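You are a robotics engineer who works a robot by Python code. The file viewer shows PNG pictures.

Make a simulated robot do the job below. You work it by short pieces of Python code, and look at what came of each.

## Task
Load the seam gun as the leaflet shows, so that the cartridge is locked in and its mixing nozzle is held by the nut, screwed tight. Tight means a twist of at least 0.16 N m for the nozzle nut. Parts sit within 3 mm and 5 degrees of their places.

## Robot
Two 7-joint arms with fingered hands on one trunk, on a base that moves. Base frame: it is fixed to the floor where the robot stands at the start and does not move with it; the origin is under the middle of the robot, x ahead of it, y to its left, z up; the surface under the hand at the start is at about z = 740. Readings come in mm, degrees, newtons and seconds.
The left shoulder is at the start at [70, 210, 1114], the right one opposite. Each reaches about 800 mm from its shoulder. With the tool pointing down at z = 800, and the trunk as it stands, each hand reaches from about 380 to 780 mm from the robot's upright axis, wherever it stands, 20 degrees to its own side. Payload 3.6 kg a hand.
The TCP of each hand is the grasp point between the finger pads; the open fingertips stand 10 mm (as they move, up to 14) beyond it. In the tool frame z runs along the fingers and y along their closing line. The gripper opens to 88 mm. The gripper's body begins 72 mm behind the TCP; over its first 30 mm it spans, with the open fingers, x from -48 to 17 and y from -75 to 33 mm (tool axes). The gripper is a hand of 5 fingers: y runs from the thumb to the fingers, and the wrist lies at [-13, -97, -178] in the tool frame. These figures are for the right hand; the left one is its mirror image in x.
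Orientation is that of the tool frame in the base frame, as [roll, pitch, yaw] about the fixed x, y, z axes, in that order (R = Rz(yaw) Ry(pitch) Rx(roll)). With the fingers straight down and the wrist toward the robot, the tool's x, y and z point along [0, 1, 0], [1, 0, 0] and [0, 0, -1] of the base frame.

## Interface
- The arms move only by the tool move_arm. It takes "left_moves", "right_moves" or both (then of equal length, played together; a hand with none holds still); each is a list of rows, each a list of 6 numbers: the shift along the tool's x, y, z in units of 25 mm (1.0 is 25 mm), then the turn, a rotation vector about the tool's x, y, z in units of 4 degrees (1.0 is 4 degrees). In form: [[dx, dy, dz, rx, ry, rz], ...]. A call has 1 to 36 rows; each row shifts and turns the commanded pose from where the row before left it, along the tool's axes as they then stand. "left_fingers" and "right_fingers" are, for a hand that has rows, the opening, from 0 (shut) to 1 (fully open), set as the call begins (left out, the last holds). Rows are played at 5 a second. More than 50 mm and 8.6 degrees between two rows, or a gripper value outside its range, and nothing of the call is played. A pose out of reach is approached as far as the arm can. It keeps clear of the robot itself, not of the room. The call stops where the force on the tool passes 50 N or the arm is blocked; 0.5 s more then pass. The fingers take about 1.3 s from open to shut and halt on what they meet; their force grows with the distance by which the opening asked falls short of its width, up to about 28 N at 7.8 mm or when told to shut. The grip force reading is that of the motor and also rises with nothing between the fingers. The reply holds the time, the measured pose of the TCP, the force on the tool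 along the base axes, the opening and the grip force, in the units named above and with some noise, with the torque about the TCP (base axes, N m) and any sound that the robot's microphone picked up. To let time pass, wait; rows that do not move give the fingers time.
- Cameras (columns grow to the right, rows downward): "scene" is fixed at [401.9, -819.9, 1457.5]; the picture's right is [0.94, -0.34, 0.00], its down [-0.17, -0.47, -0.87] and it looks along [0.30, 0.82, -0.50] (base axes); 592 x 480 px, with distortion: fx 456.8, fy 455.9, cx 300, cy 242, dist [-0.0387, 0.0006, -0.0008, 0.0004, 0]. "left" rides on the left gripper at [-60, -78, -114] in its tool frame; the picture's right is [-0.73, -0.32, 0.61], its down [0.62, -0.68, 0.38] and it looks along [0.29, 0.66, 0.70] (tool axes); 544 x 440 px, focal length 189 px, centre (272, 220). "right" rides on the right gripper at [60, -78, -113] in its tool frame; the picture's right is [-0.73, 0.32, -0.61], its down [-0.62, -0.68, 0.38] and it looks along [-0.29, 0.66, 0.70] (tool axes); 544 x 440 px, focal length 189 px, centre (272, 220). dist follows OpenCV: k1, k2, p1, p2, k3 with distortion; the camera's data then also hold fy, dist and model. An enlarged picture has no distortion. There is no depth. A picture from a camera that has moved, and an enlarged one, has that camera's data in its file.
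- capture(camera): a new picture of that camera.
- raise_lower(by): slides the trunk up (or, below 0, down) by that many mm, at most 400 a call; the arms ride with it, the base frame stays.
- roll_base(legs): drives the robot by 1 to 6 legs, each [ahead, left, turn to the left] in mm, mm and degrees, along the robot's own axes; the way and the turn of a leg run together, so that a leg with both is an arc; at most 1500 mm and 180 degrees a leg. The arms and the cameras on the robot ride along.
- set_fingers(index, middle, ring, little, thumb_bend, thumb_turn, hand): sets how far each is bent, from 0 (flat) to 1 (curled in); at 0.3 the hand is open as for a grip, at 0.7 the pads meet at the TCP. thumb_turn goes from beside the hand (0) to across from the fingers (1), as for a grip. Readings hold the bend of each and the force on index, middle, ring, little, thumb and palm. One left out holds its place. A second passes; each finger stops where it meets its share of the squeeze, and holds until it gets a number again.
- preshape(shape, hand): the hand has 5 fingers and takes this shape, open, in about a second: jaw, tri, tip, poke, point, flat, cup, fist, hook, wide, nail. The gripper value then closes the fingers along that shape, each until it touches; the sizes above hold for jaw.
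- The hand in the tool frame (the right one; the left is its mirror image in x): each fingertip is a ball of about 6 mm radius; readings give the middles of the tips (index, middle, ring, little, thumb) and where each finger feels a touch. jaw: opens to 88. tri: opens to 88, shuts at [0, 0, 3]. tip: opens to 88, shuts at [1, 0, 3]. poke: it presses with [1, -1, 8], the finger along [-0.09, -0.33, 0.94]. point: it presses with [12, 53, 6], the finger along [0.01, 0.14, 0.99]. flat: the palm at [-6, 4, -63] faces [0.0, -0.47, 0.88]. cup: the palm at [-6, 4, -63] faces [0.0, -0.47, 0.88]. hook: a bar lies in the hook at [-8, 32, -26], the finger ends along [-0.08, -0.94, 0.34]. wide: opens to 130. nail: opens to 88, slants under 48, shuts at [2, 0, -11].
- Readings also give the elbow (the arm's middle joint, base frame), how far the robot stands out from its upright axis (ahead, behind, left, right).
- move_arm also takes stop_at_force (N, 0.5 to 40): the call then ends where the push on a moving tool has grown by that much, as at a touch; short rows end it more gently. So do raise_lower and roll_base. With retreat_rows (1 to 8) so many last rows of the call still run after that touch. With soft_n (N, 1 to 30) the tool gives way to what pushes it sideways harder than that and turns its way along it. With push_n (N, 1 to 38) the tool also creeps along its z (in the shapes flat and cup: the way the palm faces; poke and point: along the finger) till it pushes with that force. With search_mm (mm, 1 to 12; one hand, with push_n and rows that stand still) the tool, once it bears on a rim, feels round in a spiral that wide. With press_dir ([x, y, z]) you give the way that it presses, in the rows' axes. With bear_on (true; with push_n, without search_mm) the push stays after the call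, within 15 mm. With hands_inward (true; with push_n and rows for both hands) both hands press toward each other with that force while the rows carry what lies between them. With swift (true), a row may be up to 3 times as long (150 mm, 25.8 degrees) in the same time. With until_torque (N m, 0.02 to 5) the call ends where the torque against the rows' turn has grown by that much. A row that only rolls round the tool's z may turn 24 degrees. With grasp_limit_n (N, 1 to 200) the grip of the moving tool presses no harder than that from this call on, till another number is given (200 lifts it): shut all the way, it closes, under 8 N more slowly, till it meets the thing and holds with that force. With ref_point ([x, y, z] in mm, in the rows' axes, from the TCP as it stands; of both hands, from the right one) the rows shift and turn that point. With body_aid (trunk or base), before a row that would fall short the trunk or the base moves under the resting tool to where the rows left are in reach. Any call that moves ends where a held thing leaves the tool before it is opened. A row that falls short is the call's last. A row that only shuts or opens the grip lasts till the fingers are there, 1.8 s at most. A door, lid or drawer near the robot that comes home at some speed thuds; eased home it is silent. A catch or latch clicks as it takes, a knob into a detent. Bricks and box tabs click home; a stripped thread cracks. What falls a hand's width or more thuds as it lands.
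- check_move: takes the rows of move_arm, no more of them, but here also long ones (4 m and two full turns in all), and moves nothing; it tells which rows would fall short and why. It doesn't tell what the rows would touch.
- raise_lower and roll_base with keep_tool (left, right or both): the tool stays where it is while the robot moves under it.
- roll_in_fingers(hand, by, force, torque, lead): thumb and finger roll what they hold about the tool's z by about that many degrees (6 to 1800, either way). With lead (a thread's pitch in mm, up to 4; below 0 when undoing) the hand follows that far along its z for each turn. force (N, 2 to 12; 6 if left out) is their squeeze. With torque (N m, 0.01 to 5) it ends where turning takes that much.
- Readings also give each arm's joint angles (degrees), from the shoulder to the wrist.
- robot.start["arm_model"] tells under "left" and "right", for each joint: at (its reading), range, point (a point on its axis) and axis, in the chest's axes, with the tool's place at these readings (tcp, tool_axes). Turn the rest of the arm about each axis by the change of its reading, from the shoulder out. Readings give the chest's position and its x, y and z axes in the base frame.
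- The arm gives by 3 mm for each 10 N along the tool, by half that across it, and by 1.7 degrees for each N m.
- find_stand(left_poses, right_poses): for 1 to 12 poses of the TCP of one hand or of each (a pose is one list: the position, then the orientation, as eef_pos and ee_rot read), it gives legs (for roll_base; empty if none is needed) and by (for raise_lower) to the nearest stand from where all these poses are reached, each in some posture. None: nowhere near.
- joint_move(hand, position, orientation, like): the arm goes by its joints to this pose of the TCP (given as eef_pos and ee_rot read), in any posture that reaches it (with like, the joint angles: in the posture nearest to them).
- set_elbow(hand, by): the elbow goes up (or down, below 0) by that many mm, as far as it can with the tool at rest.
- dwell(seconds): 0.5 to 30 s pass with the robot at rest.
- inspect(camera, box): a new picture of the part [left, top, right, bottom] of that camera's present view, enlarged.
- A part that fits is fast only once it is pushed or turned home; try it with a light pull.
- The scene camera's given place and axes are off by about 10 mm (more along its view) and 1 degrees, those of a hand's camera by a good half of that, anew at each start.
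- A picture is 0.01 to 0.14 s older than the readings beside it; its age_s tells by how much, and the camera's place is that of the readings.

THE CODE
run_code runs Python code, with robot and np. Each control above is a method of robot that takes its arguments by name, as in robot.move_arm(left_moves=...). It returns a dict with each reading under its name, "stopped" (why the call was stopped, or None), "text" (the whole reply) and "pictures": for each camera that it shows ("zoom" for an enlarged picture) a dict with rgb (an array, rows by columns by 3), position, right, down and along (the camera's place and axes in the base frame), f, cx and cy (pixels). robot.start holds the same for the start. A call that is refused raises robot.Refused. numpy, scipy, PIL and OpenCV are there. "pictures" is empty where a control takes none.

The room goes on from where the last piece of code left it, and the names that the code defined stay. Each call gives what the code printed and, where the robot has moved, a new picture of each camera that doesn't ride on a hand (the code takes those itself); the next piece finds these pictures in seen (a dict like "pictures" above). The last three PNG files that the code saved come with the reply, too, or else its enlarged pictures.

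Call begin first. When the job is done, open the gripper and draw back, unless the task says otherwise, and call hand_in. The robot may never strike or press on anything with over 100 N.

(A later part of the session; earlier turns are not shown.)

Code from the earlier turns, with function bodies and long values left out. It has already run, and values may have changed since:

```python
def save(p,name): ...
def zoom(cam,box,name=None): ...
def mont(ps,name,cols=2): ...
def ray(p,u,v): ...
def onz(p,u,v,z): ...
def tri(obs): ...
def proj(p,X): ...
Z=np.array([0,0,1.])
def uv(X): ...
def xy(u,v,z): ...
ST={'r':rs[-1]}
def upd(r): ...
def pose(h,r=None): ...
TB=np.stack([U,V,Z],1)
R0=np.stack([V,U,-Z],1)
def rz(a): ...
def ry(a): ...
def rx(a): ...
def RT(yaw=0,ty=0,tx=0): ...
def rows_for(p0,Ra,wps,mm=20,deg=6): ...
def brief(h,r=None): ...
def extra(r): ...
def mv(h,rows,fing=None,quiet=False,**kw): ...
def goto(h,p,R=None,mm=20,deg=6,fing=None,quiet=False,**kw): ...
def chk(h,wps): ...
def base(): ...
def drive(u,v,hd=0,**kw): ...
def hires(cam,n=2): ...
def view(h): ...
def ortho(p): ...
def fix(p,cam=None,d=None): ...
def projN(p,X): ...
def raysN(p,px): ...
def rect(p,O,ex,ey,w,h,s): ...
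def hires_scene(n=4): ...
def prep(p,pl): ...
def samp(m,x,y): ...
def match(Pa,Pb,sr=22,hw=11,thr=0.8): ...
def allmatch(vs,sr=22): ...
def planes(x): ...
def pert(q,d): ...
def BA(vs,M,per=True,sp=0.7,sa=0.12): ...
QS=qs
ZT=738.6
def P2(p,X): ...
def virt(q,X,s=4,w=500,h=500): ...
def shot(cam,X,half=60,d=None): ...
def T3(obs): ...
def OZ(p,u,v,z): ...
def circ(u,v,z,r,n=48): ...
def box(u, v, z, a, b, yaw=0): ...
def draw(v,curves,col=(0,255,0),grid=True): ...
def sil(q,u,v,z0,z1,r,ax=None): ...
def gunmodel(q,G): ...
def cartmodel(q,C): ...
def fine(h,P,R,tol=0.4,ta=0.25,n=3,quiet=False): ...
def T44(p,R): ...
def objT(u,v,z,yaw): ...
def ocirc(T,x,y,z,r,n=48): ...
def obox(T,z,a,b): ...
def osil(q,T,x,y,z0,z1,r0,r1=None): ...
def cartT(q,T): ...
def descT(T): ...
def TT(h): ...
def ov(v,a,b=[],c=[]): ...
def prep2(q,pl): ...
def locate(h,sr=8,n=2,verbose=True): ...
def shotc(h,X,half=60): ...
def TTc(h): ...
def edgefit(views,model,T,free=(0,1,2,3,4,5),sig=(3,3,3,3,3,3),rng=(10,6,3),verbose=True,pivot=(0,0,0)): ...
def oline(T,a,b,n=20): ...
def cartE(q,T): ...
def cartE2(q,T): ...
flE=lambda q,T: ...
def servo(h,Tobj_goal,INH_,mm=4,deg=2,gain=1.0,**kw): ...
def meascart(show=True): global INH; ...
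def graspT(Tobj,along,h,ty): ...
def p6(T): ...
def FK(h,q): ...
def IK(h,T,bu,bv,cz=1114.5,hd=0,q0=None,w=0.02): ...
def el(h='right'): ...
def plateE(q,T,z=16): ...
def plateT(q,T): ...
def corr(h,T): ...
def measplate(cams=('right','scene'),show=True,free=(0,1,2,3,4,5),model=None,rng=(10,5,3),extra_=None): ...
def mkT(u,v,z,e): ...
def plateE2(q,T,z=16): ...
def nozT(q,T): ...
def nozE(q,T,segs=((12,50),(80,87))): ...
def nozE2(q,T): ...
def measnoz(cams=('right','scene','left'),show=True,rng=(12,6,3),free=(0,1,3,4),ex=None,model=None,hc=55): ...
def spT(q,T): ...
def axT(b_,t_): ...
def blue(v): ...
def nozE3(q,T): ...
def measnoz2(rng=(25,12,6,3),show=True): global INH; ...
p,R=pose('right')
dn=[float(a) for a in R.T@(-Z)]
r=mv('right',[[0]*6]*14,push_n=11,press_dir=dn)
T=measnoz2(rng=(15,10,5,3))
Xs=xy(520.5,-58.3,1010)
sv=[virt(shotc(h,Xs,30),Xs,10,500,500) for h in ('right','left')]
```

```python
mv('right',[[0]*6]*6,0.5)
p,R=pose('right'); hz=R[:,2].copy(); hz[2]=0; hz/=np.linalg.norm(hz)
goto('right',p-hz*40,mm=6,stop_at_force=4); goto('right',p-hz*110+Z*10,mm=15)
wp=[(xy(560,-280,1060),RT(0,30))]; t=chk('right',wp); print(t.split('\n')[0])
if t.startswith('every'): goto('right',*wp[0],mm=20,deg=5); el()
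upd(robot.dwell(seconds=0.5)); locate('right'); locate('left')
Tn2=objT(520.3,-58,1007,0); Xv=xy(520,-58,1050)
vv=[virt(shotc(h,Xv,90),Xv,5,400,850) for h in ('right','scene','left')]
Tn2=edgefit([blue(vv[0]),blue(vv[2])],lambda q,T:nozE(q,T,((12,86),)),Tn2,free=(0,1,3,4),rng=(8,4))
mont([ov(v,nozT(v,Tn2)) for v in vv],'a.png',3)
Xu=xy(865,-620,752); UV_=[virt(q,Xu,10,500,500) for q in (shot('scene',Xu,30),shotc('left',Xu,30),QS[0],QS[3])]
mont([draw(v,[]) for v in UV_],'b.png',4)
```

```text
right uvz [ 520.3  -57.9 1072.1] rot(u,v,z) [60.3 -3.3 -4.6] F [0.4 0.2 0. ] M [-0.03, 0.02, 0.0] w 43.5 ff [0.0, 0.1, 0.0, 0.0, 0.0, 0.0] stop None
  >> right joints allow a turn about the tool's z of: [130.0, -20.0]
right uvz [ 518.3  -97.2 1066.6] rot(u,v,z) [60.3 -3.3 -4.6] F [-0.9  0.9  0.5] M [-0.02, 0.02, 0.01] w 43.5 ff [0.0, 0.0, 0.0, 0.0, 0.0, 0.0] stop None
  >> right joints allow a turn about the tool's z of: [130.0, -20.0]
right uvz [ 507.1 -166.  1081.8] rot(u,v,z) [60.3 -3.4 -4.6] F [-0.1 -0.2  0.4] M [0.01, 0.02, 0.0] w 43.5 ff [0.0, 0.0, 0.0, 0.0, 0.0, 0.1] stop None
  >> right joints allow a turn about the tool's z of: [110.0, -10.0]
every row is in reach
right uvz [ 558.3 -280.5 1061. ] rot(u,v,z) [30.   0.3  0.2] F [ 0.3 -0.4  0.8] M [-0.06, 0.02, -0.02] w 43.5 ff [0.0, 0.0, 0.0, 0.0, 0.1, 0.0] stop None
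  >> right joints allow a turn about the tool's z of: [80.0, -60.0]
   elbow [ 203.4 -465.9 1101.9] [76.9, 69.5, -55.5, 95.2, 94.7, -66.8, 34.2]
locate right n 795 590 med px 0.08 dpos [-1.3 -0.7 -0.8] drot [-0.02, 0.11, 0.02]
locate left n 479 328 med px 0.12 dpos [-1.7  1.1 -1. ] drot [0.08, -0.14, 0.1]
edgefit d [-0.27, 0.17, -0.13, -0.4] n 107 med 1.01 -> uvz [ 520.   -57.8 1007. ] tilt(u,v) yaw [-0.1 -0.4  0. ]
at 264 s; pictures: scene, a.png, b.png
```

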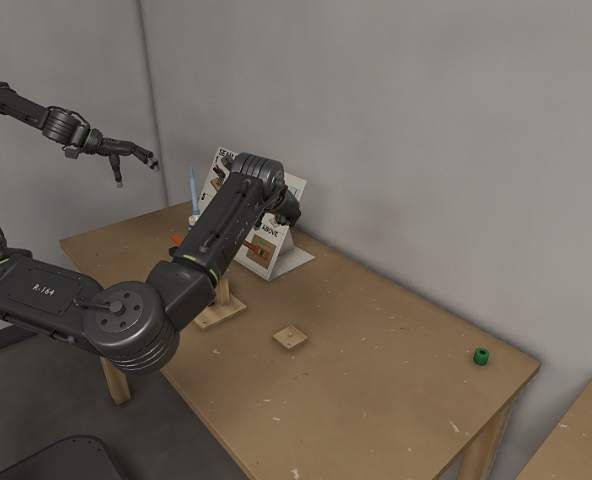

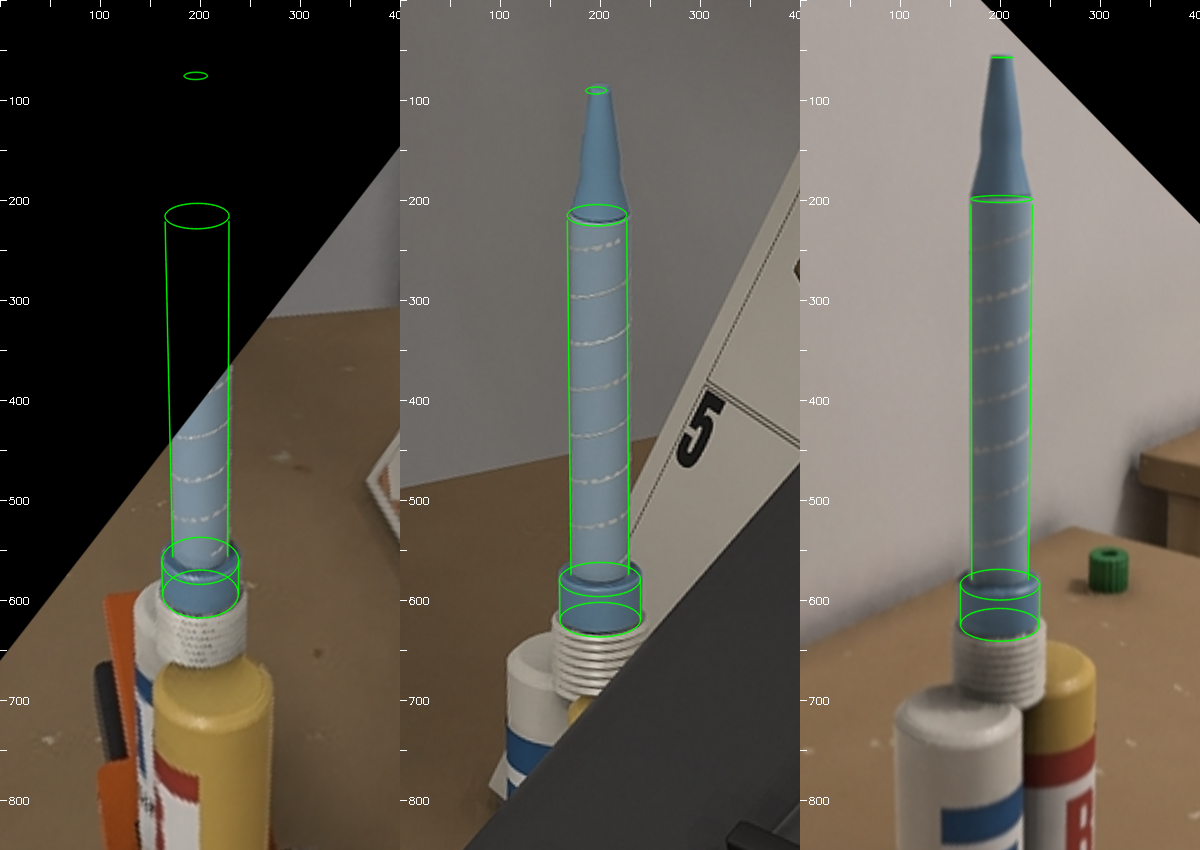

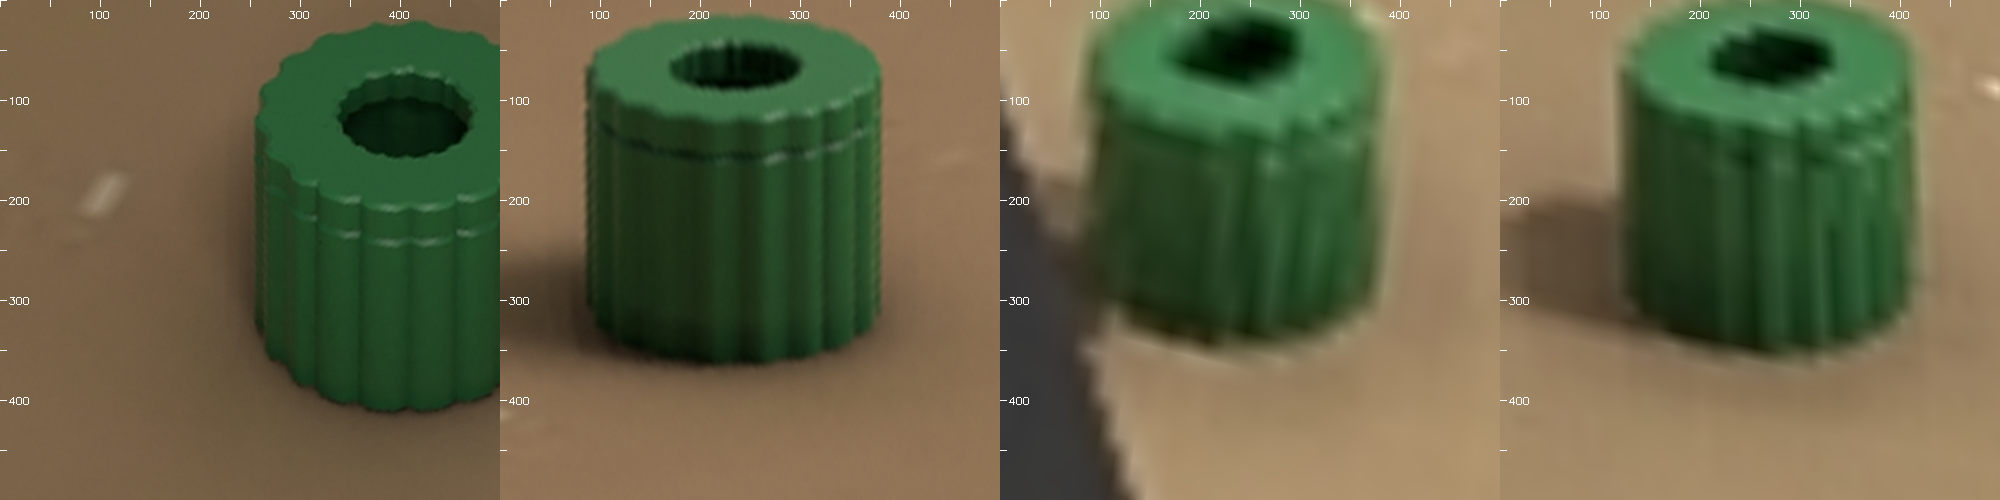

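```python
u_=UV_; nt=T3([(u_[0],405,112),(u_[1],235,67),(u_[2],235,53),(u_[3],271,59)]); print(nt)
NU=nt[0]
for bu,bv in ((100,-330),(130,-330),(130,-370),(160,-370)):
  for cz in (1112,1040):
    for yaw in (-50,-25):
        q,e,m,elb=IK('right',T44(xy(NU[0],NU[1],757),RT(yaw,30)),bu,bv,cz,q0=[60,50,-60,50,90,-30,30]); print(bu,bv,cz,yaw,'err %.1f m %.0f'%(e,m),elb.round(),q.round())
def yawrange(bu,bv,cz,lean,z=1015):
    out=[]
    q00,e,m,_=IK('right',T44(xy(520,-58,z),RT(0,lean)),bu,bv,cz,q0=[100,60,-85,110,85,-55,60])
    for s in (-1,1):
        q=q00; last=0
        for y in range(10,190,10):
            q,e,m,elb=IK('right',T44(xy(520,-58,z),RT(s*y,lean)),bu,bv,cz,q0=q)
            if e>0.5 or m<4: break
            last=s*y
        out.append(last)
    return out
for bu,bv,cz in ((0,20,1112),(0,20,1250),(0,-100,1112),(60,-100,1112),(60,-100,1250),(0,150,1112),(-60,20,1112)):
    print(bu,bv,cz,[(l,yawrange(bu,bv,cz,l)) for l in (30,50)])
```

```text
(array([ 875.2, -632.5,  765.4]), [0.3, 0.1, 0.2, 0.2])
100 -330 1112 -50 err 8.9 m 10 [ 453. -583. 1005.] [ 67.  12. -60.  12.  39. -28.  74.]
100 -330 1112 -25 err 23.5 m 9 [ 449. -607. 1006.] [ 67.  17. -64.  11.  88. -25.  14.]
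100 -330 1040 -50 err 0.0 m 31 [ 448. -634.  950.] [ 70.  22. -65.  33.  40. -43.  80.]
100 -330 1040 -25 err 6.9 m 10 [ 459. -613.  969.] [ 73.  18. -51.  12.  74. -36.  16.]
130 -330 1112 -50 err 0.0 m 37 [ 452. -642.  970.] [ 57.  23. -52.  39.  26. -40.  84.]
130 -330 1112 -25 err 1.3 m 12 [ 474. -618. 1001.] [ 64.  18. -40.  14.  69. -32.  11.]
130 -330 1040 -50 err 0.0 m 33 [ 454. -685.  946.] [ 68.  33. -72.  53.  39. -48.  93.]
130 -330 1040 -25 err 0.0 m 38 [ 455. -680.  942.] [ 66.  31. -60.  40.  69. -39.  38.]
130 -370 1112 -50 err 0.0 m 37 [ 454. -669.  966.] [ 57.  21. -54.  42.  21. -44.  90.]
130 -370 1112 -25 err 0.0 m 26 [ 464. -670.  985.] [ 61.  21. -54.  28.  65. -31.  32.]
130 -370 1040 -50 err 0.0 m 30 [ 461. -712.  948.] [ 69.  30. -75.  55.  36. -51.  99.]
130 -370 1040 -25 err 0.0 m 42 [ 457. -715.  941.] [ 66.  31. -64.  46.  63. -39.  49.]
160 -370 1112 -50 err 0.0 m 31 [ 461. -707.  955.] [ 53.  29. -57.  58.  20. -50.  97.]
160 -370 1112 -25 err 0.0 m 47 [ 462. -720.  968.] [ 55.  31. -57.  50.  54. -34.  51.]
160 -370 1040 -50 err 0.0 m 27 [ 475. -744.  953.] [ 69.  37. -80.  68.  35. -54. 107.]
160 -370 1040 -25 err 0.0 m 41 [ 463. -752.  939.] [ 64.  39. -68.  61.  58. -40.  61.]
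0 20 1112 [(30, [-60, 70]), (50, [-40, 60])]
0 20 1250 [(30, [-40, 80]), (50, [-70, 60])]
0 -100 1112 [(30, [-60, 80]), (50, [-30, 60])]
60 -100 1112 [(30, [-40, 90]), (50, [-20, 70])]
60 -100 1250 [(30, [-30, 100]), (50, [-50, 80])]
0 150 1112 [(30, [-70, 60]), (50, [-50, 40])]
-60 20 1112 [(30, [-80, 60]), (50, [-50, 50])]
at 264 s; pictures: none, as the robot has not moved
```

```python
wp=[(xy(470,300,1130),RT(-20,0,-10)),(xy(430,500,1200),RT(-10,0,0))]
t=chk('left',wp); print(t.split('\n')[0])
if t.startswith('every'):
    for w in wp: goto('left',*w,mm=30,deg=6); el('left')
    r=upd(robot.preshape(shape='tip',hand='right'))
    r=drive(0,-360); r=drive(90,-360); upd(robot.dwell(seconds=0.5)); brief('right'); brief('left'); el()
    SH2=shot('scene',xy(300,-360,740),200); save(SH2,'a.png')
```

```text
every row is in reach
left uvz [ 469.   300.3 1128.9] rot(u,v,z) [ -0.2 -10.3 -20. ] F [0.4 0.6 0.8] M [0.04, -0.04, -0.05] w 87.6 ff [0.0, 0.1, 0.0, 0.0, 0.0, 0.0] stop None
  >> left joints allow a turn about the tool's z of: [80.0, -90.0]
   elbow [ 121.2  520.2 1214.8] [-18.6, 107.8, 44.1, 118.6, 99.4, -58.1, 24.0]
left uvz [ 430.4  498.7 1202.7] rot(u,v,z) [  0.2   0.3 -10.3] F [0.3 0.1 0.4] M [-0.01, 0.01, -0.03] w 87.6 ff [0.1, 0.1, 0.0, 0.0, 0.1, 0.0] stop None
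  >> left joints allow a turn about the tool's z of: [30.0, -80.0]
   elbow [  80.1  514.7 1239.9] [6.7, 112.2, 19.9, 85.6, 116.6, -80.2, -6.5]
base (array([   4.9, -363.5]), 0.9000000000000021) None
base (array([  87. , -361.2]), -0.1999999999999993) None
right uvz [ 643.3 -670.7 1060.9] rot(u,v,z) [29.8  0.2 -0.6] F [-0.   0.5 -0.8] M [0.01, 0.01, 0.03] w 83.2 ff [0.0, 0.0, 0.0, 0.1, 0.0, 0.0] stop None
left uvz [ 523.   109.7 1202.9] rot(u,v,z) [  0.3   0.2 -11.1] F [-0.   0.4  0.1] M [0.02, -0.01, 0.0] w 87.6 ff [0.0, 0.0, 0.0, 0.0, 0.1, 0.0] stop None
   elbow [ 284.5 -851.  1100.5] [77.0, 69.5, -55.5, 95.1, 94.6, -67.0, 34.2]
at 274 s; pictures: scene, a.png
```

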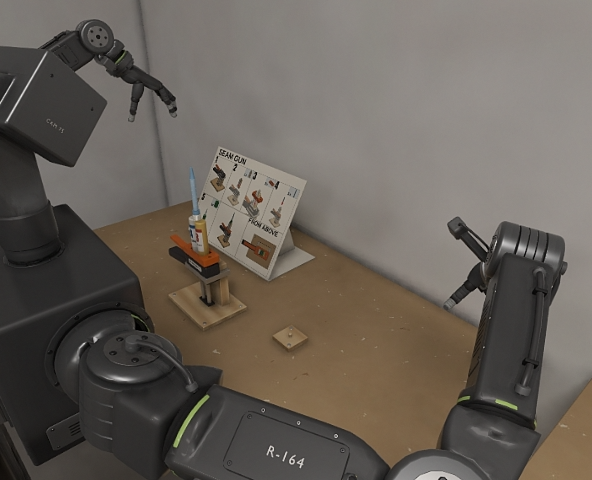

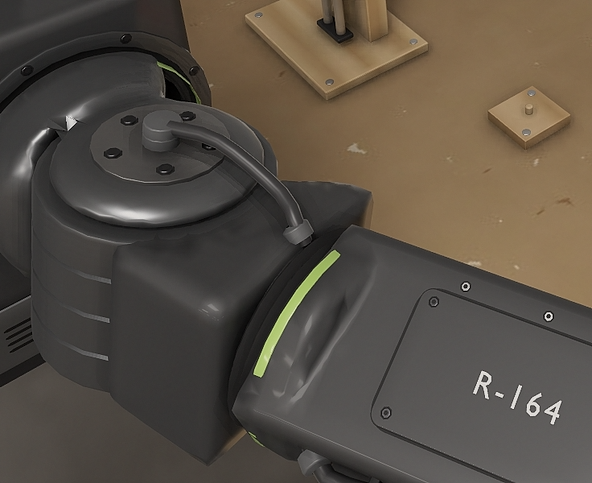

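```python
r=drive(132,-361)
Ru=RT(-45,30); Pu=xy(NU[0],NU[1],757)-2.5*Ru[:,2]
wp=[(xy(800,-640,900),Ru),(Pu+Z*60,Ru),(Pu,Ru)]
t=chk('right',wp); print(t)
if t.startswith('every'):
    goto('right',*wp[0],mm=20,deg=5,fing=0.6); el(); goto('right',*wp[1],mm=15); el()
upd(robot.dwell(seconds=0.5)); locate('right',sr=12)
def nutT(q,T): return osil(q,T,0,0,0,26,14.7)+[ocirc(T,0,0,0,14.7),ocirc(T,0,0,26,14.7),ocirc(T,0,0,26,6.8)]
Tu=objT(NU[0],NU[1],ZT,0); Xu=Tu[:3,3]+Z*20
vv=[virt(shotc(h,Xu,45),Xu,7,600,600) for h in ('right','scene')]
mont([ov(v,nutT(v,Tu)) for v in vv],'a.png',2); print(ST['r']['right_fingertips'])
```

```text
base (array([ 132.2, -359.7]), -0.3999999999999986) None
every row is in reach
right fingertips at the last pose, as now bent (base frame): [[1090.0, -303.0, 757.0], [1031.0, -307.0, 790.0], [1022.0, -318.0, 788.0], [1018.0, -328.0, 789.0], [999.0, -262.0, 758.0]]
right uvz [ 800.3 -640.   900.3] rot(u,v,z) [ 30.    0.  -45.1] F [-0.1  0.6  0.6] M [0.01, -0.01, -0.01] w 54.0 ff [0.1, 0.1, 0.1, 0.0, 0.0, 0.0] stop None
  >> right joints allow a turn about the tool's z of: [80.0, -50.0]
   elbow [ 407.3 -784.2 1039.5] [66.3, 49.4, -66.9, 88.5, 38.7, -63.6, 98.1]
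right uvz [ 878.2 -633.2  819.1] rot(u,v,z) [ 30.    0.1 -45. ] F [0.2 0.7 0.7] M [0.01, -0.01, 0.03] w 54.0 ff [0.0, 0.0, 0.0, 0.1, 0.1, 0.0] stop None
  >> right joints allow a turn about the tool's z of: [40.0, -30.0]
   elbow [ 454.2 -707.3 1007.7] [65.0, 31.3, -67.9, 54.6, 37.0, -47.1, 88.9]
locate right n 20 0 med px 0.31 dpos [0.1 0.3 1.2] drot [0.03, 0.07, -0.03]
[[0.8, 31.0, 2.7], [-8.2, -2.9, -39.4], [-20.7, -6.2, -46.1], [-29.8, -6.7, -52.1], [0.1, -32.9, 2.8]]
at 281 s; pictures: scene, a.png
```

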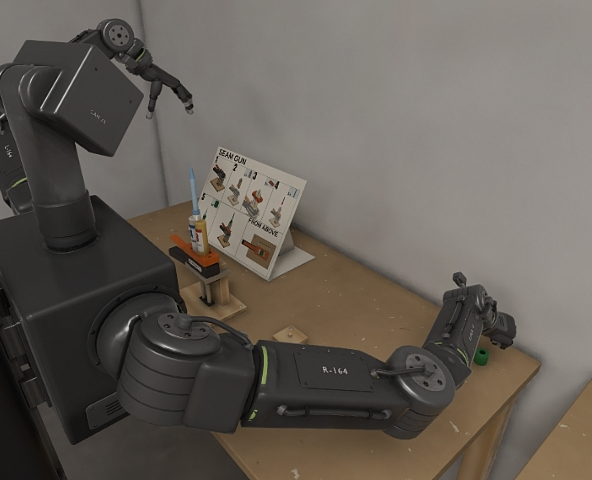

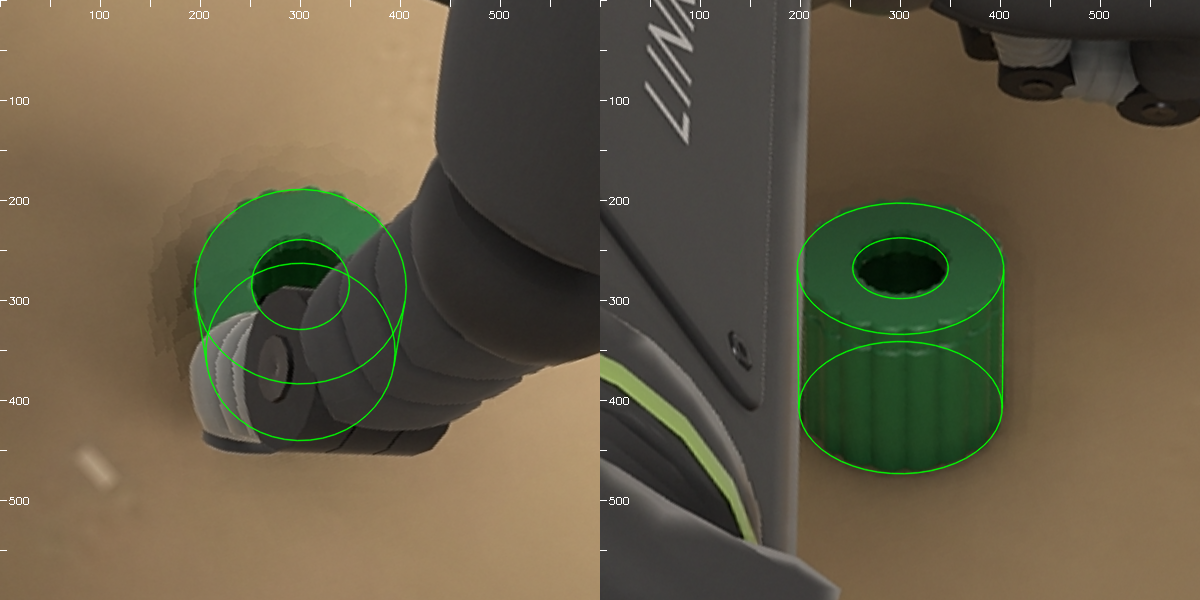

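```python
def green(v):
    f=v['rgb'].astype(np.float32)+6; b_=np.clip((f[...,1]/f[...,0]-1.0)/0.6,0,1); w=dict(v); w['rgb']=np.repeat((b_*60+30)[...,None],3,2); return w
def nutE(q,T,r=14.6):
    c=np.linalg.inv(T)@np.append(q['position'],1); a0=np.arctan2(c[1],c[0])
    def arc(z,r,lo,hi,n): a=a0+np.radians(np.linspace(lo,hi,n)); return (T[:3,:3]@np.stack([r*np.cos(a),r*np.sin(a),z+0*a])).T+T[:3,3]
    return [arc(26.2,r,95,265,30),arc(0,r,-80,80,24)]+osil(q,T,0,0,2,24,r)
P,R=corr('right',T44(Pu,Ru))
goto('right',P+Z*15,R,mm=8,stop_at_force=3); 
P,R=corr('right',T44(Pu,Ru)); goto('right',P,R,mm=3,stop_at_force=3); upd(robot.dwell(seconds=0.5))
def nut_in_tool(show=True,T0=None,free=(0,1),cams=('right',),rng=(14,7,3)):
    T0=Tu if T0 is None else T0; Xu=T0[:3,3]+Z*16
    vv=[virt(shotc(h,Xu,45),Xu,7,600,600) for h in cams]
    T=edgefit([green(v) for v in vv],nutE,T0,free=free,rng=rng)
    if show: mont([ov(v,nutT(v,T)) for v in vv],'a.png',3)
    Th=TTc('right'); ft=np.array(ST['r']['right_fingertips'])[[0,4]]
    o=(np.linalg.inv(T)@Th@np.c_[ft,np.ones(2)].T)[:3].T; ey=(T[:3,:3].T@Th[:3,1]); ex=np.cross(ey,[0,0,1.])*-1
    print('tips in nut frame: across(+x side)',o@ex,'along y',o@ey,'height',o[:,2]); return T
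T=nut_in_tool()
```

```text
right uvz [ 873.3 -635.   773.5] rot(u,v,z) [ 30.    0.  -44.6] F [-0.3  0.6  0.6] M [0.01, 0.03, 0.0] w 54.0 ff [0.0, 0.0, 0.1, 0.0, 0.0, 0.0] stop None
  >> right joints allow a turn about the tool's z of: [30.0, -30.0]
right uvz [ 874.5 -634.2  756.7] rot(u,v,z) [ 30.3   0.  -45.3] F [-0.6  0.6  0.6] M [-0.01, -0.01, 0.0] w 54.0 ff [0.1, 0.0, 0.1, 0.1, 0.1, 0.0] stop None
  >> right joints allow a turn about the tool's z of: [30.0, -30.0]
edgefit d [0.95, -1.9] n 88 med 0.96 -> uvz [ 876.1 -634.4  738.6] tilt(u,v) yaw [0. 0. 0.]
tips in nut frame: across(+x side) [1.3 0.7] along y [ 29.4 -34.5] height [17.3 16.9]
at 286 s; pictures: scene, a.png
```

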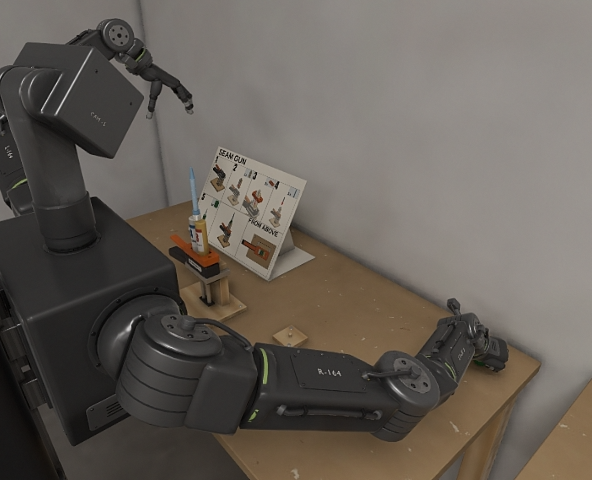

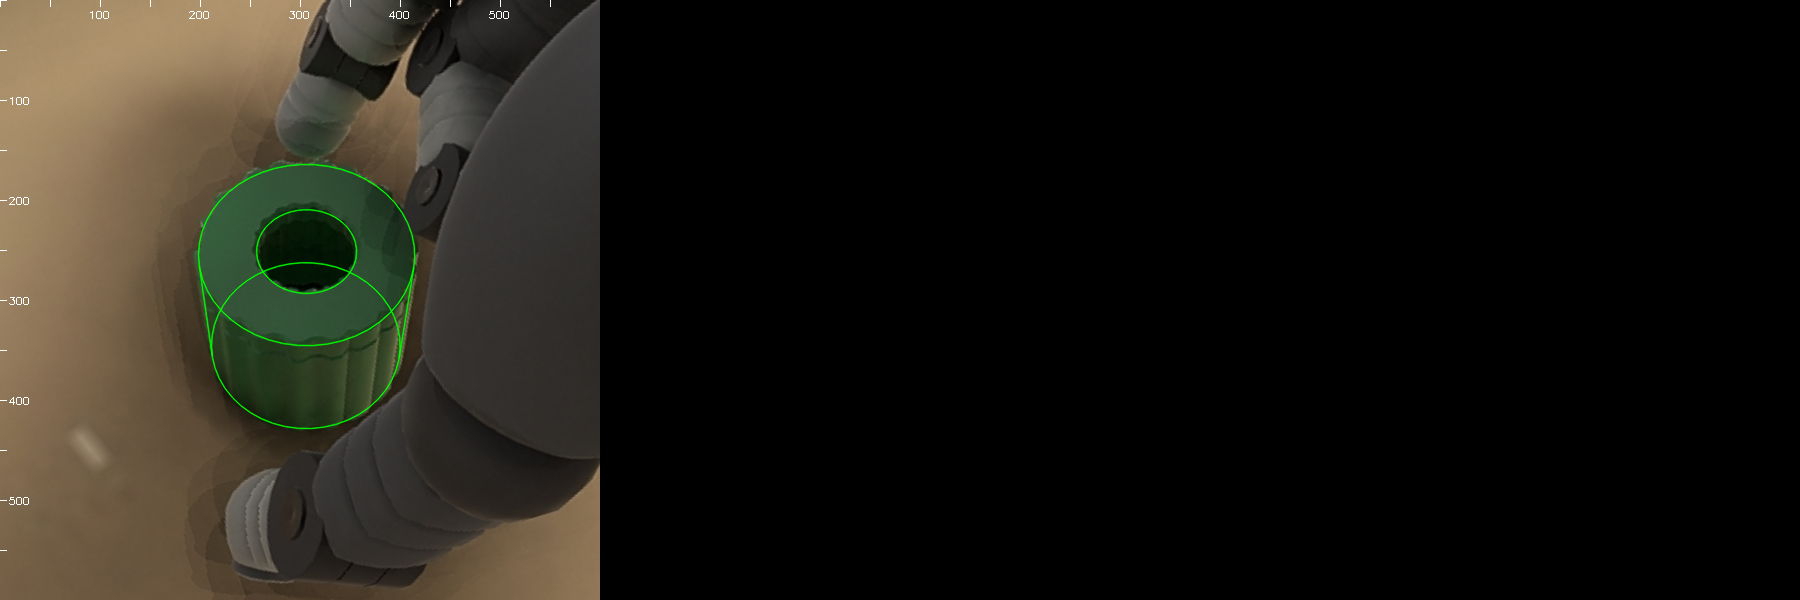

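```python
p,R=pose('right'); goto('right',p+R[:,1]*1.5+Z*0.5,mm=2,fing=0.42); mv('right',[[0]*6]*2,quiet=True)
Tu=nut_in_tool(False,T)
r=mv('right',[[0]*6]*8,0.0,grasp_limit_n=4); print(r['right_fingertips'],r.get('right_touch'))
r=mv('right',[[0]*6]*3,0.0,grasp_limit_n=9); print(r['right_fingertips'],r.get('right_touch'))
T=nut_in_tool(False,Tu); INH=np.linalg.inv(TTc('right'))@T
p,R=pose('right'); goto('right',p+Z*40,mm=6); upd(robot.dwell(seconds=0.5))
T=nut_in_tool(True,TTc('right')@INH,free=(0,1,2,3,4),cams=('right',))
```

```text
right uvz [ 874.7 -634.   758.9] rot(u,v,z) [ 30.3   0.  -45.1] F [0.  0.4 0.5] M [-0.01, 0.0, 0.03] w 42.7 ff [0.0, 0.0, 0.0, 0.0, 0.1, 0.0] stop None
  >> right joints allow a turn about the tool's z of: [30.0, -30.0]
edgefit d [-0.71, 1.44] n 75 med 0.9 -> uvz [ 875.4 -633.   738.6] tilt(u,v) yaw [0. 0. 0.]
tips in nut frame: across(+x side) [0.5 1.2] along y [ 24.4 -25. ] height [18.9 18.5]
right uvz [ 874.7 -634.   758.9] rot(u,v,z) [ 30.3   0.  -45.1] F [0.6 0.1 0.8] M [-0.02, 0.03, -0.03] w 25.3 ff [3.5, 0.1, 0.0, 0.0, 3.5, 0.1] stop None
  >> right joints allow a turn about the tool's z of: [30.0, -30.0]
[[-0.5, 18.6, 2.7], [-7.0, -3.0, -46.3], [-20.8, -5.2, -52.1], [-29.9, -5.8, -57.1], [0.3, -17.8, 2.1]] [[-0.1, 14.5, 2.9], None, None, None, [-0.1, -13.8, 2.2]]
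right uvz [ 874.6 -634.1  758.7] rot(u,v,z) [ 30.3   0.  -45.1] F [-0.1  0.9  0.7] M [0.0, 0.0, -0.03] w 25.3 ff [8.9, 0.0, 0.0, 0.1, 8.9, 0.0] stop None
  >> right joints allow a turn about the tool's z of: [30.0, -30.0]
[[-0.5, 18.6, 2.7], [-7.0, -1.9, -47.8], [-20.8, -3.6, -54.1], [-30.5, -4.1, -58.9], [0.3, -17.8, 2.1]] [[0.0, 15.7, 3.0], None, None, None, [0.2, -13.8, 1.9]]
edgefit d [1.46, -1.58] n 59 med 0.9 -> uvz [ 876.9 -634.5  738.6] tilt(u,v) yaw [0. 0. 0.]
tips in nut frame: across(+x side) [-0.1  0.3] along y [ 16.5 -19.9] height [18.6 19.6]
right uvz [ 876.  -634.1  796.4] rot(u,v,z) [ 30.2   0.  -45.2] F [ 0.9  0.4 -0.4] M [0.0, 0.01, 0.01] w 25.3 ff [8.9, 0.0, 0.0, 0.0, 9.0, 0.0] stop None
  >> right joints allow a turn about the tool's z of: [40.0, -30.0]
edgefit d [1.54, -1.0, -0.12, -1.49, -3.77] n 58 med 0.45 -> uvz [ 879.9 -635.4  776.2] tilt(u,v) yaw [-1.6 -3.7  0.1]
tips in nut frame: across(+x side) [0.  0.4] along y [ 14.7 -21.7] height [17.8 21.1]
at 293 s; pictures: scene, a.png
```

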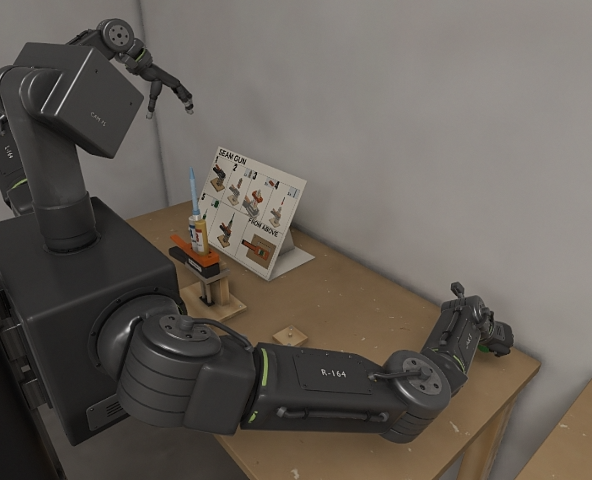

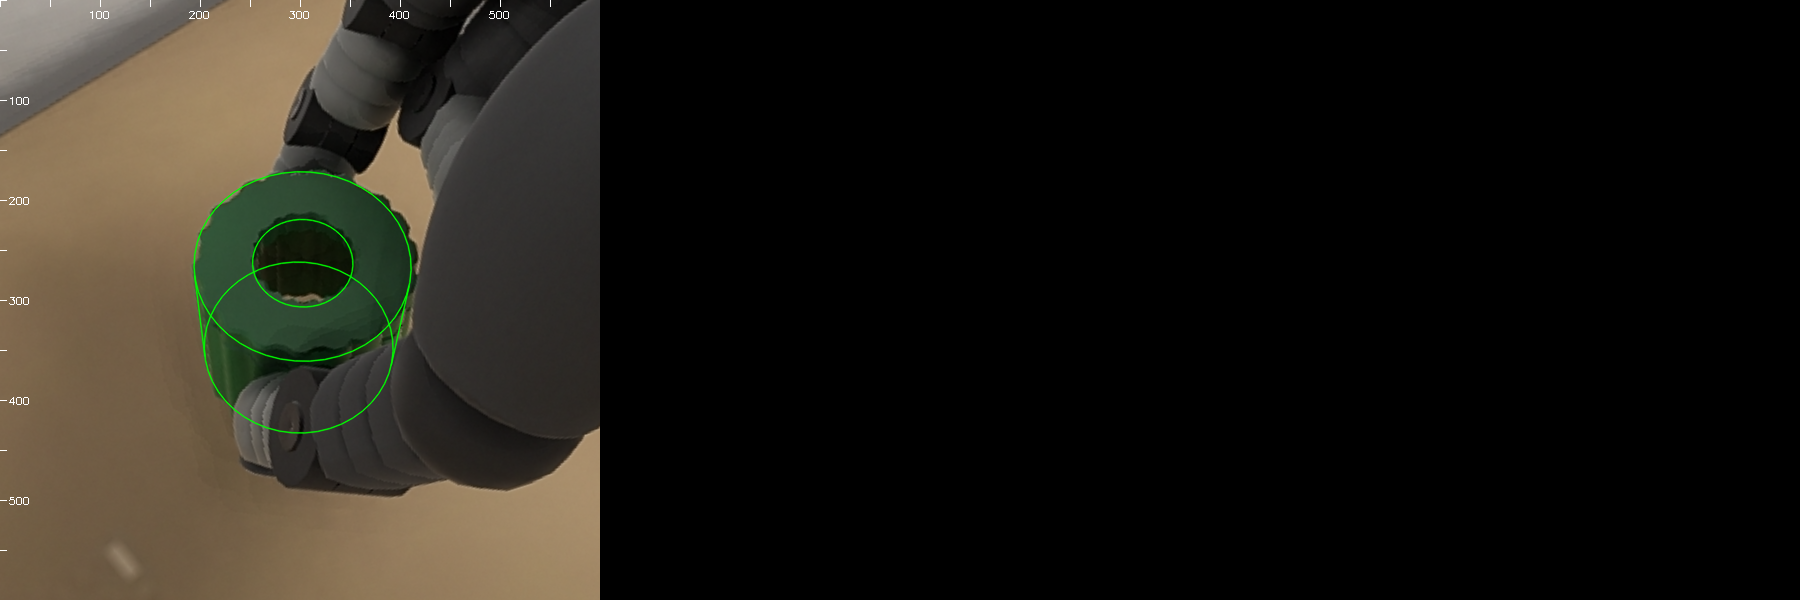

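```python
def nutT(q,T): return osil(q,T,0,0,0,26.3,14.9)+[ocirc(T,0,0,0,14.9),ocirc(T,0,0,26.3,14.9),ocirc(T,0,0,26.3,6.8)]
Rio=(R0@ry(30.3)).T@TB
INH=T44(np.array([0,0.4,2.5])-19*Rio[:,2],Rio)
for yaw in (0,20,-20):
    for cz in (1112,1212): q,e,m,elb=IK('right',T44(xy(520,-58,1155),RT(yaw,30)),0,20,cz,q0=[100,60,-85,110,85,-55,60]); print(yaw,cz,'err %.1f m %.0f'%(e,m),q.round())
wp=[(xy(800,-640,920),RT(-35,30)),(xy(660,-620,1155),RT(0,30))]
t=chk('right',wp); print(t.split('\n')[0])
if t.startswith('every'):
    for w in wp: goto('right',*w,mm=25,deg=5); el()
    r=drive(0,-360); r=drive(0,20); upd(robot.dwell(seconds=0.5)); brief('right'); brief('left'); print(ST['r']['right_fingertips'],ST['r'].get('right_touch'))
    locate('right',sr=12)
    T0=TTc('right')@INH; Xu=T0[:3,3]+Z*16
    vv=[virt(shotc(h,Xu,45),Xu,7,600,600) for h in ('right','scene')]
    mont([ov(v,nutT(v,T0)) for v in vv],'a.png',2)
```

```text
0 1112 err 0.0 m 23 [125.  46. -99. 106.  95. -58.  75.]
0 1212 err 0.0 m 27 [109.  50. -96. 116.  77. -54.  84.]
20 1112 err 0.0 m 23 [118.  46. -93.  97. 112. -58.  44.]
20 1212 err 0.0 m 29 [102.  50. -89. 106.  97. -52.  48.]
-20 1112 err 0.0 m 18 [ 136.   41. -109.  111.   87.  -63.  104.]
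-20 1212 err 0.0 m 19 [ 122.   44. -109.  121.   68.  -62.  116.]
every row is in reach
right uvz [ 797.6 -640.7  921. ] rot(u,v,z) [ 29.9  -0.3 -35.3] F [ 0.6  0.2 -0.5] M [0.01, -0.01, 0.01] w 25.4 ff [9.0, 0.0, 0.1, 0.0, 9.0, 0.1] stop None
  >> right joints allow a turn about the tool's z of: [80.0, -40.0]
   elbow [ 399.2 -797.9 1049.6] [68.6, 52.2, -66.8, 88.2, 47.9, -57.8, 85.1]
right uvz [ 659.5 -622.1 1155.2] rot(u,v,z) [29.9  0.1  0. ] F [-0.5  0.4  0.1] M [-0.02, 0.01, 0.02] w 25.4 ff [8.8, 0.0, 0.0, 0.1, 9.0, 0.0] stop None
  >> right joints allow a turn about the tool's z of: [70.0, -70.0]
   elbow [ 346.6 -842.4 1145.4] [98.1, 65.8, -64.2, 98.3, 97.8, -75.9, 45.5]
base (array([  -2.9, -357.8]), -0.3999999999999986) None
base (array([-3.9, 19.7]), -0.3999999999999986) None
right uvz [ 527.3 -243.9 1154.4] rot(u,v,z) [30.   0.1  0.1] F [0.  0.  0.2] M [-0.0, -0.04, -0.01] w 24.1 ff [8.1, 0.0, 0.0, 0.0, 8.1, 0.0] stop None
left uvz [ 434.7  487.9 1203. ] rot(u,v,z) [  0.2   0.3 -10.8] F [ 0.6 -1.   0.2] M [-0.04, 0.0, 0.01] w 87.6 ff [0.0, 0.0, 0.0, 0.1, 0.1, 0.0] stop None
[[1.1, 19.1, 3.2], [-6.4, -1.6, -49.5], [-21.2, -3.6, -54.9], [-30.5, -4.1, -58.9], [0.9, -18.0, 1.7]] [[1.2, 15.1, 2.3], None, None, None, [-0.2, -13.5, 2.9]]
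locate right n 835 580 med px 0.08 dpos [-0.1 -0.7  0.5] drot [0.14, 0.02, 0.09]
at 302 s; pictures: scene, a.png
```

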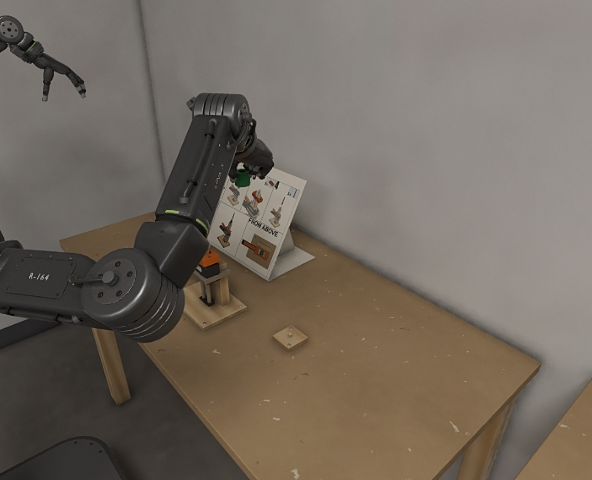

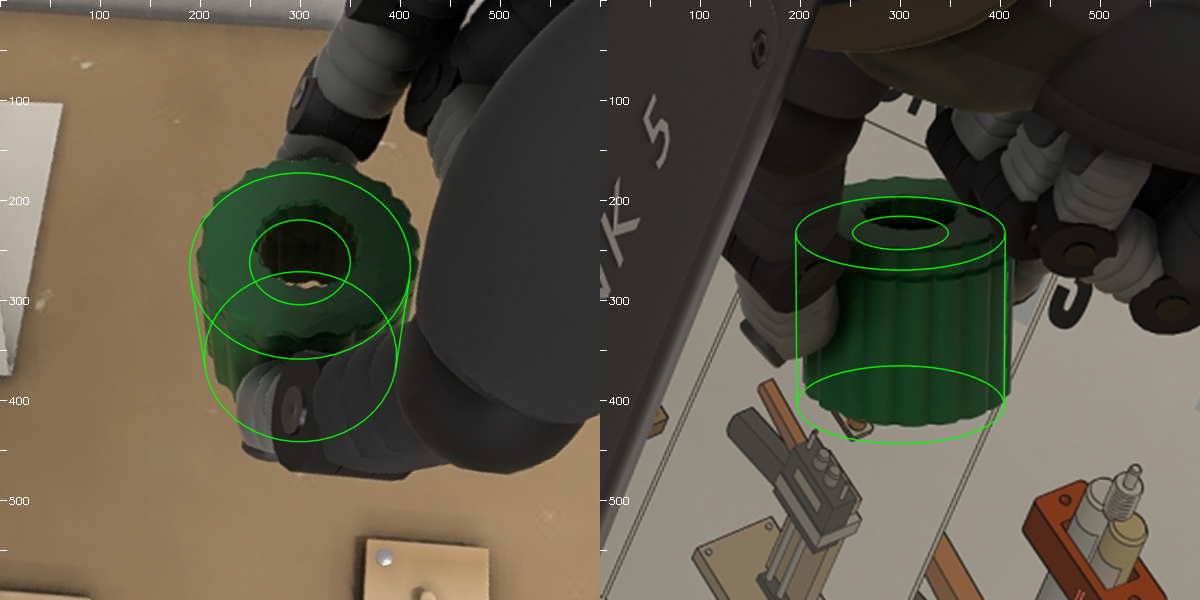

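```python
def nutE(q,T,r=14.8):
    c=np.linalg.inv(T)@np.append(q['position'],1); a0=np.arctan2(c[1],c[0]); elev=np.degrees(np.arctan2(c[2]-26,np.hypot(c[0],c[1])))
    def arc(z,r,lo,hi,n): a=a0+np.radians(np.linspace(lo,hi,n)); return (T[:3,:3]@np.stack([r*np.cos(a),r*np.sin(a),z+0*a])).T+T[:3,3]
    cs=[arc(26.3,r,95,265,30)]+osil(q,T,0,0,2,24,r)
    if np.linalg.norm(c[:3])>190: cs+=[arc(0,r,-80,80,24)]
    else: cs+=[arc(26.3,r,-80,80,24)]
    if elev>12: cs+=[arc(26.3,6.9,0,360,30)]
    return cs
def gcol(v):
    w=dict(v); f=v['rgb'].astype(np.float32); b_=np.clip(((f[...,1]+6)/(f[...,0]+6)-1.0)/0.5,0,1); w['rgb']=np.stack([b_*60+30,b_*60+30,f[...,1]*b_*2],2); return w
T=edgefit([gcol(v) for v in vv],nutE,T0@T44([1,0,2.5],np.eye(3)),free=(0,1,2,3,4),rng=(12,6,3)); INH=np.linalg.inv(TTc('right'))@T
im0=[ov(v,nutT(v,T)) for v in vv]
PLo2,RLo2=xy(480,170,1110),RT(-35,0,-25)
t=chk('left',[(PLo2,RLo2)]); print(t.split('\n')[0])
if t.startswith('every'): goto('left',PLo2,RLo2,mm=40,deg=7)
r=servo('right',objT(520,-57.8,1132,0),INH,mm=20); el()
upd(robot.dwell(seconds=0.5))
def measnut(cams=('right','left','scene'),rng=(14,7,3),free=(0,1,2,3,4),use=None,T0=None,ex=None,name='a.png'):
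    for h in cams:
        if h!='scene': locate(h,verbose=False,sr=10)
    T0=TTc('right')@INH if T0 is None else T0; Xu=T0[:3,3]+Z*6
    vv=[virt(shotc(h,Xu,55),Xu,7,560,700) for h in cams]
    T=edgefit([gcol(v) for v in vv[:use or len(vv)]],nutE,T0,free=free,rng=rng,pivot=(0,0,16))
    if name: mont([ov(v,nutT(v,T),ex(v) if ex else []) for v in vv],name,3)
    return T,vv
T,vv=measnut(use=2,ex=lambda v:nozT(v,Tn2))
mont(im0,'b.png')
```

```text
edgefit d [-0.48, -0.94, 0.43, 0.11, 0.62] n 177 med 0.92 -> uvz [ 528.1 -244.4 1136.7] tilt(u,v) yaw [-0.   0.7  0.1]
every row is in reach
left uvz [ 478.   169.4 1111.7] rot(u,v,z) [  0.3 -25.1 -35. ] F [0.  0.  0.5] M [-0.01, -0.02, 0.01] w 87.6 ff [0.0, 0.0, 0.0, 0.0, 0.1, 0.0] stop None
  >> left joints allow a turn about the tool's z of: [0.0, 0.0]
obj uvz [ 522.2  -57.7 1130.3] tilt(u,v) yaw [-0.   0.1  0.3] F [-0.2 -0.2 -0.1]
   elbow [ 288.3 -395.2 1185. ] [107.5, 45.7, -76.7, 107.7, 85.3, -70.4, 76.7]
edgefit d [-0.05, -0.47, -0.39, 1.0, 0.44] n 171 med 1.16 -> uvz [ 521.4  -57.1 1129.7] tilt(u,v) yaw [0.7 0.6 0.2]
at 308 s; pictures: scene, a.png, b.png
```

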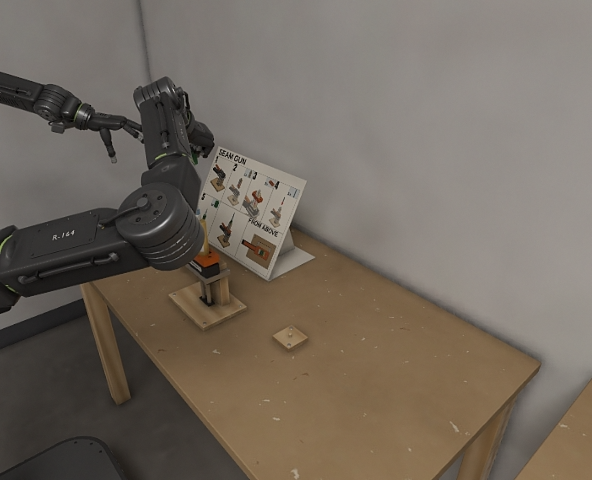

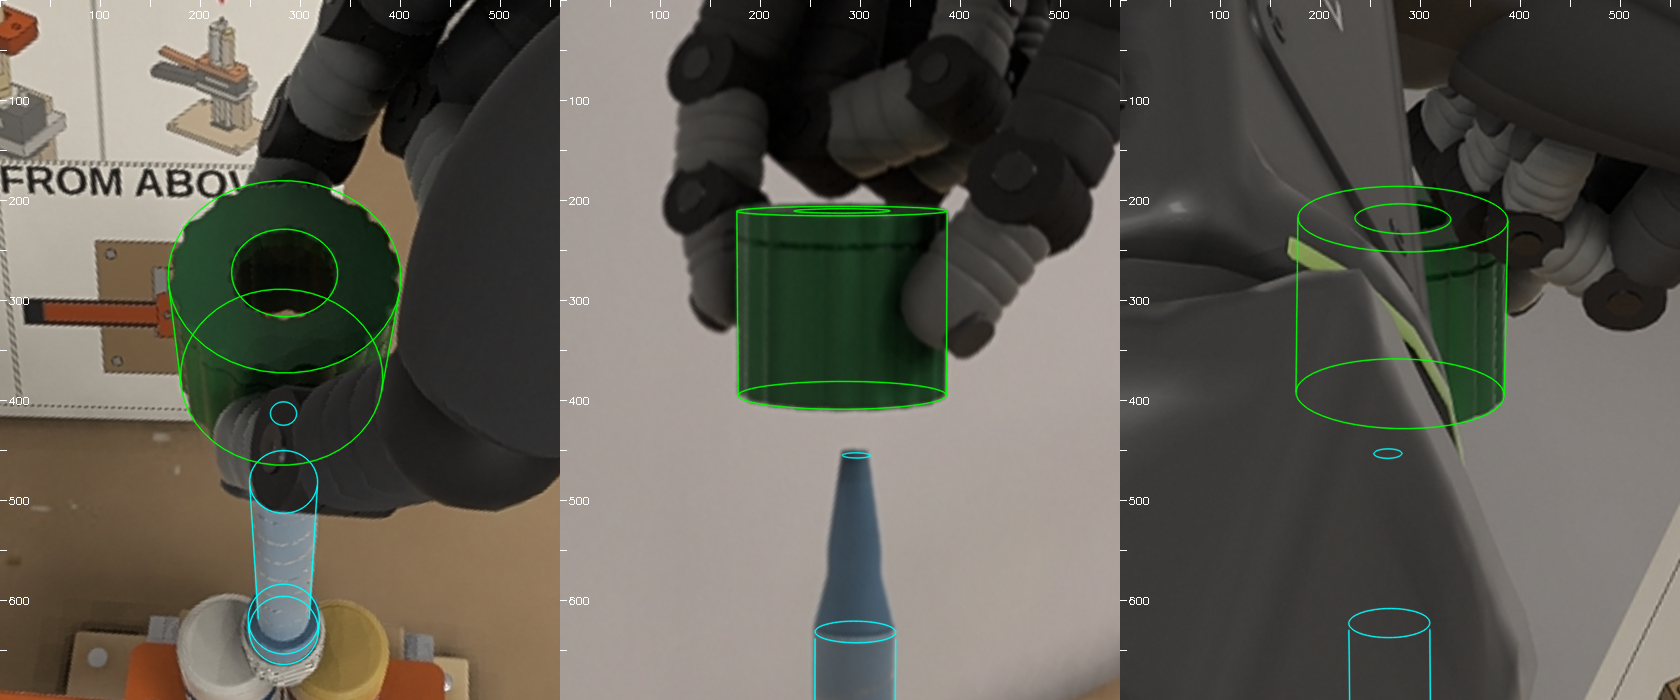

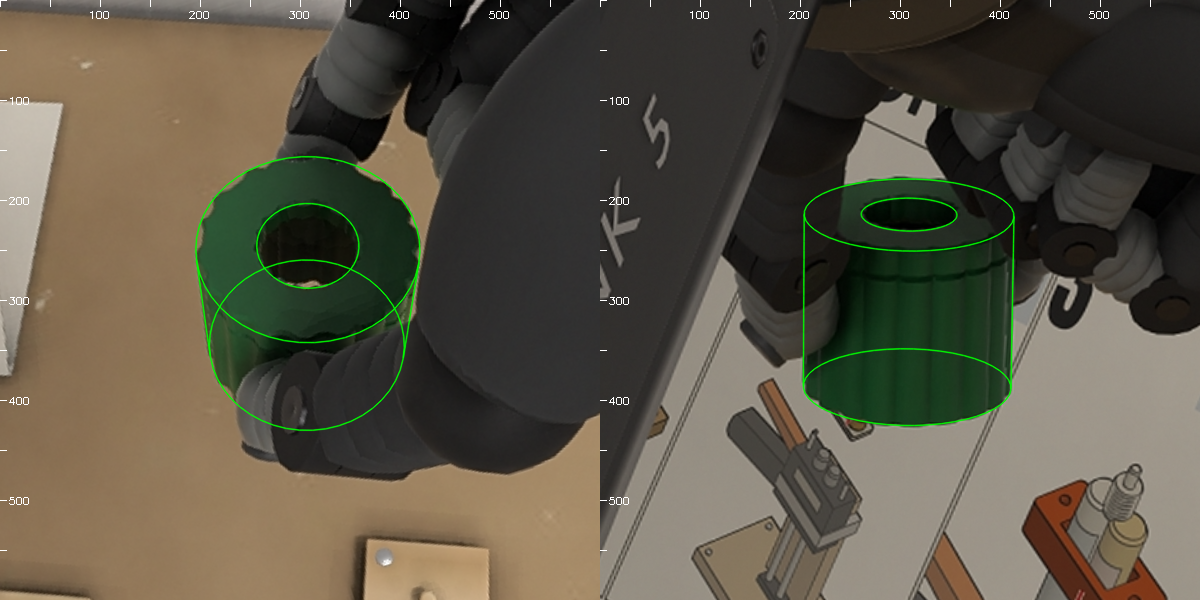

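```python
INH=np.linalg.inv(TTc('right'))@T
r=servo('right',objT(519.8,-57.8,1112,0),INH,mm=3,stop_at_force=2.5)
if not r['stopped']: r=servo('right',objT(519.8,-57.8,1082,0),INH,mm=3,stop_at_force=2.5)
upd(robot.dwell(seconds=0.5))
T,vv=measnut(use=2,ex=lambda v:nozT(v,Tn2))
```

```text
obj uvz [ 519.3  -59.  1111.7] tilt(u,v) yaw [ 0.1 -0.1  0.1] F [ 0.1 -0.2 -0.2]
obj uvz [ 519.7  -55.2 1080.9] tilt(u,v) yaw [ 0.1 -0.2 -0.4] F [ 0.3  0.2 -0.1]
edgefit d [0.34, 0.46, -1.02, -0.49, -0.15] n 186 med 0.82 -> uvz [ 520.   -56.9 1081.2] tilt(u,v) yaw [-0.2 -0.4 -0.5]
at 313 s; pictures: scene, a.png
```

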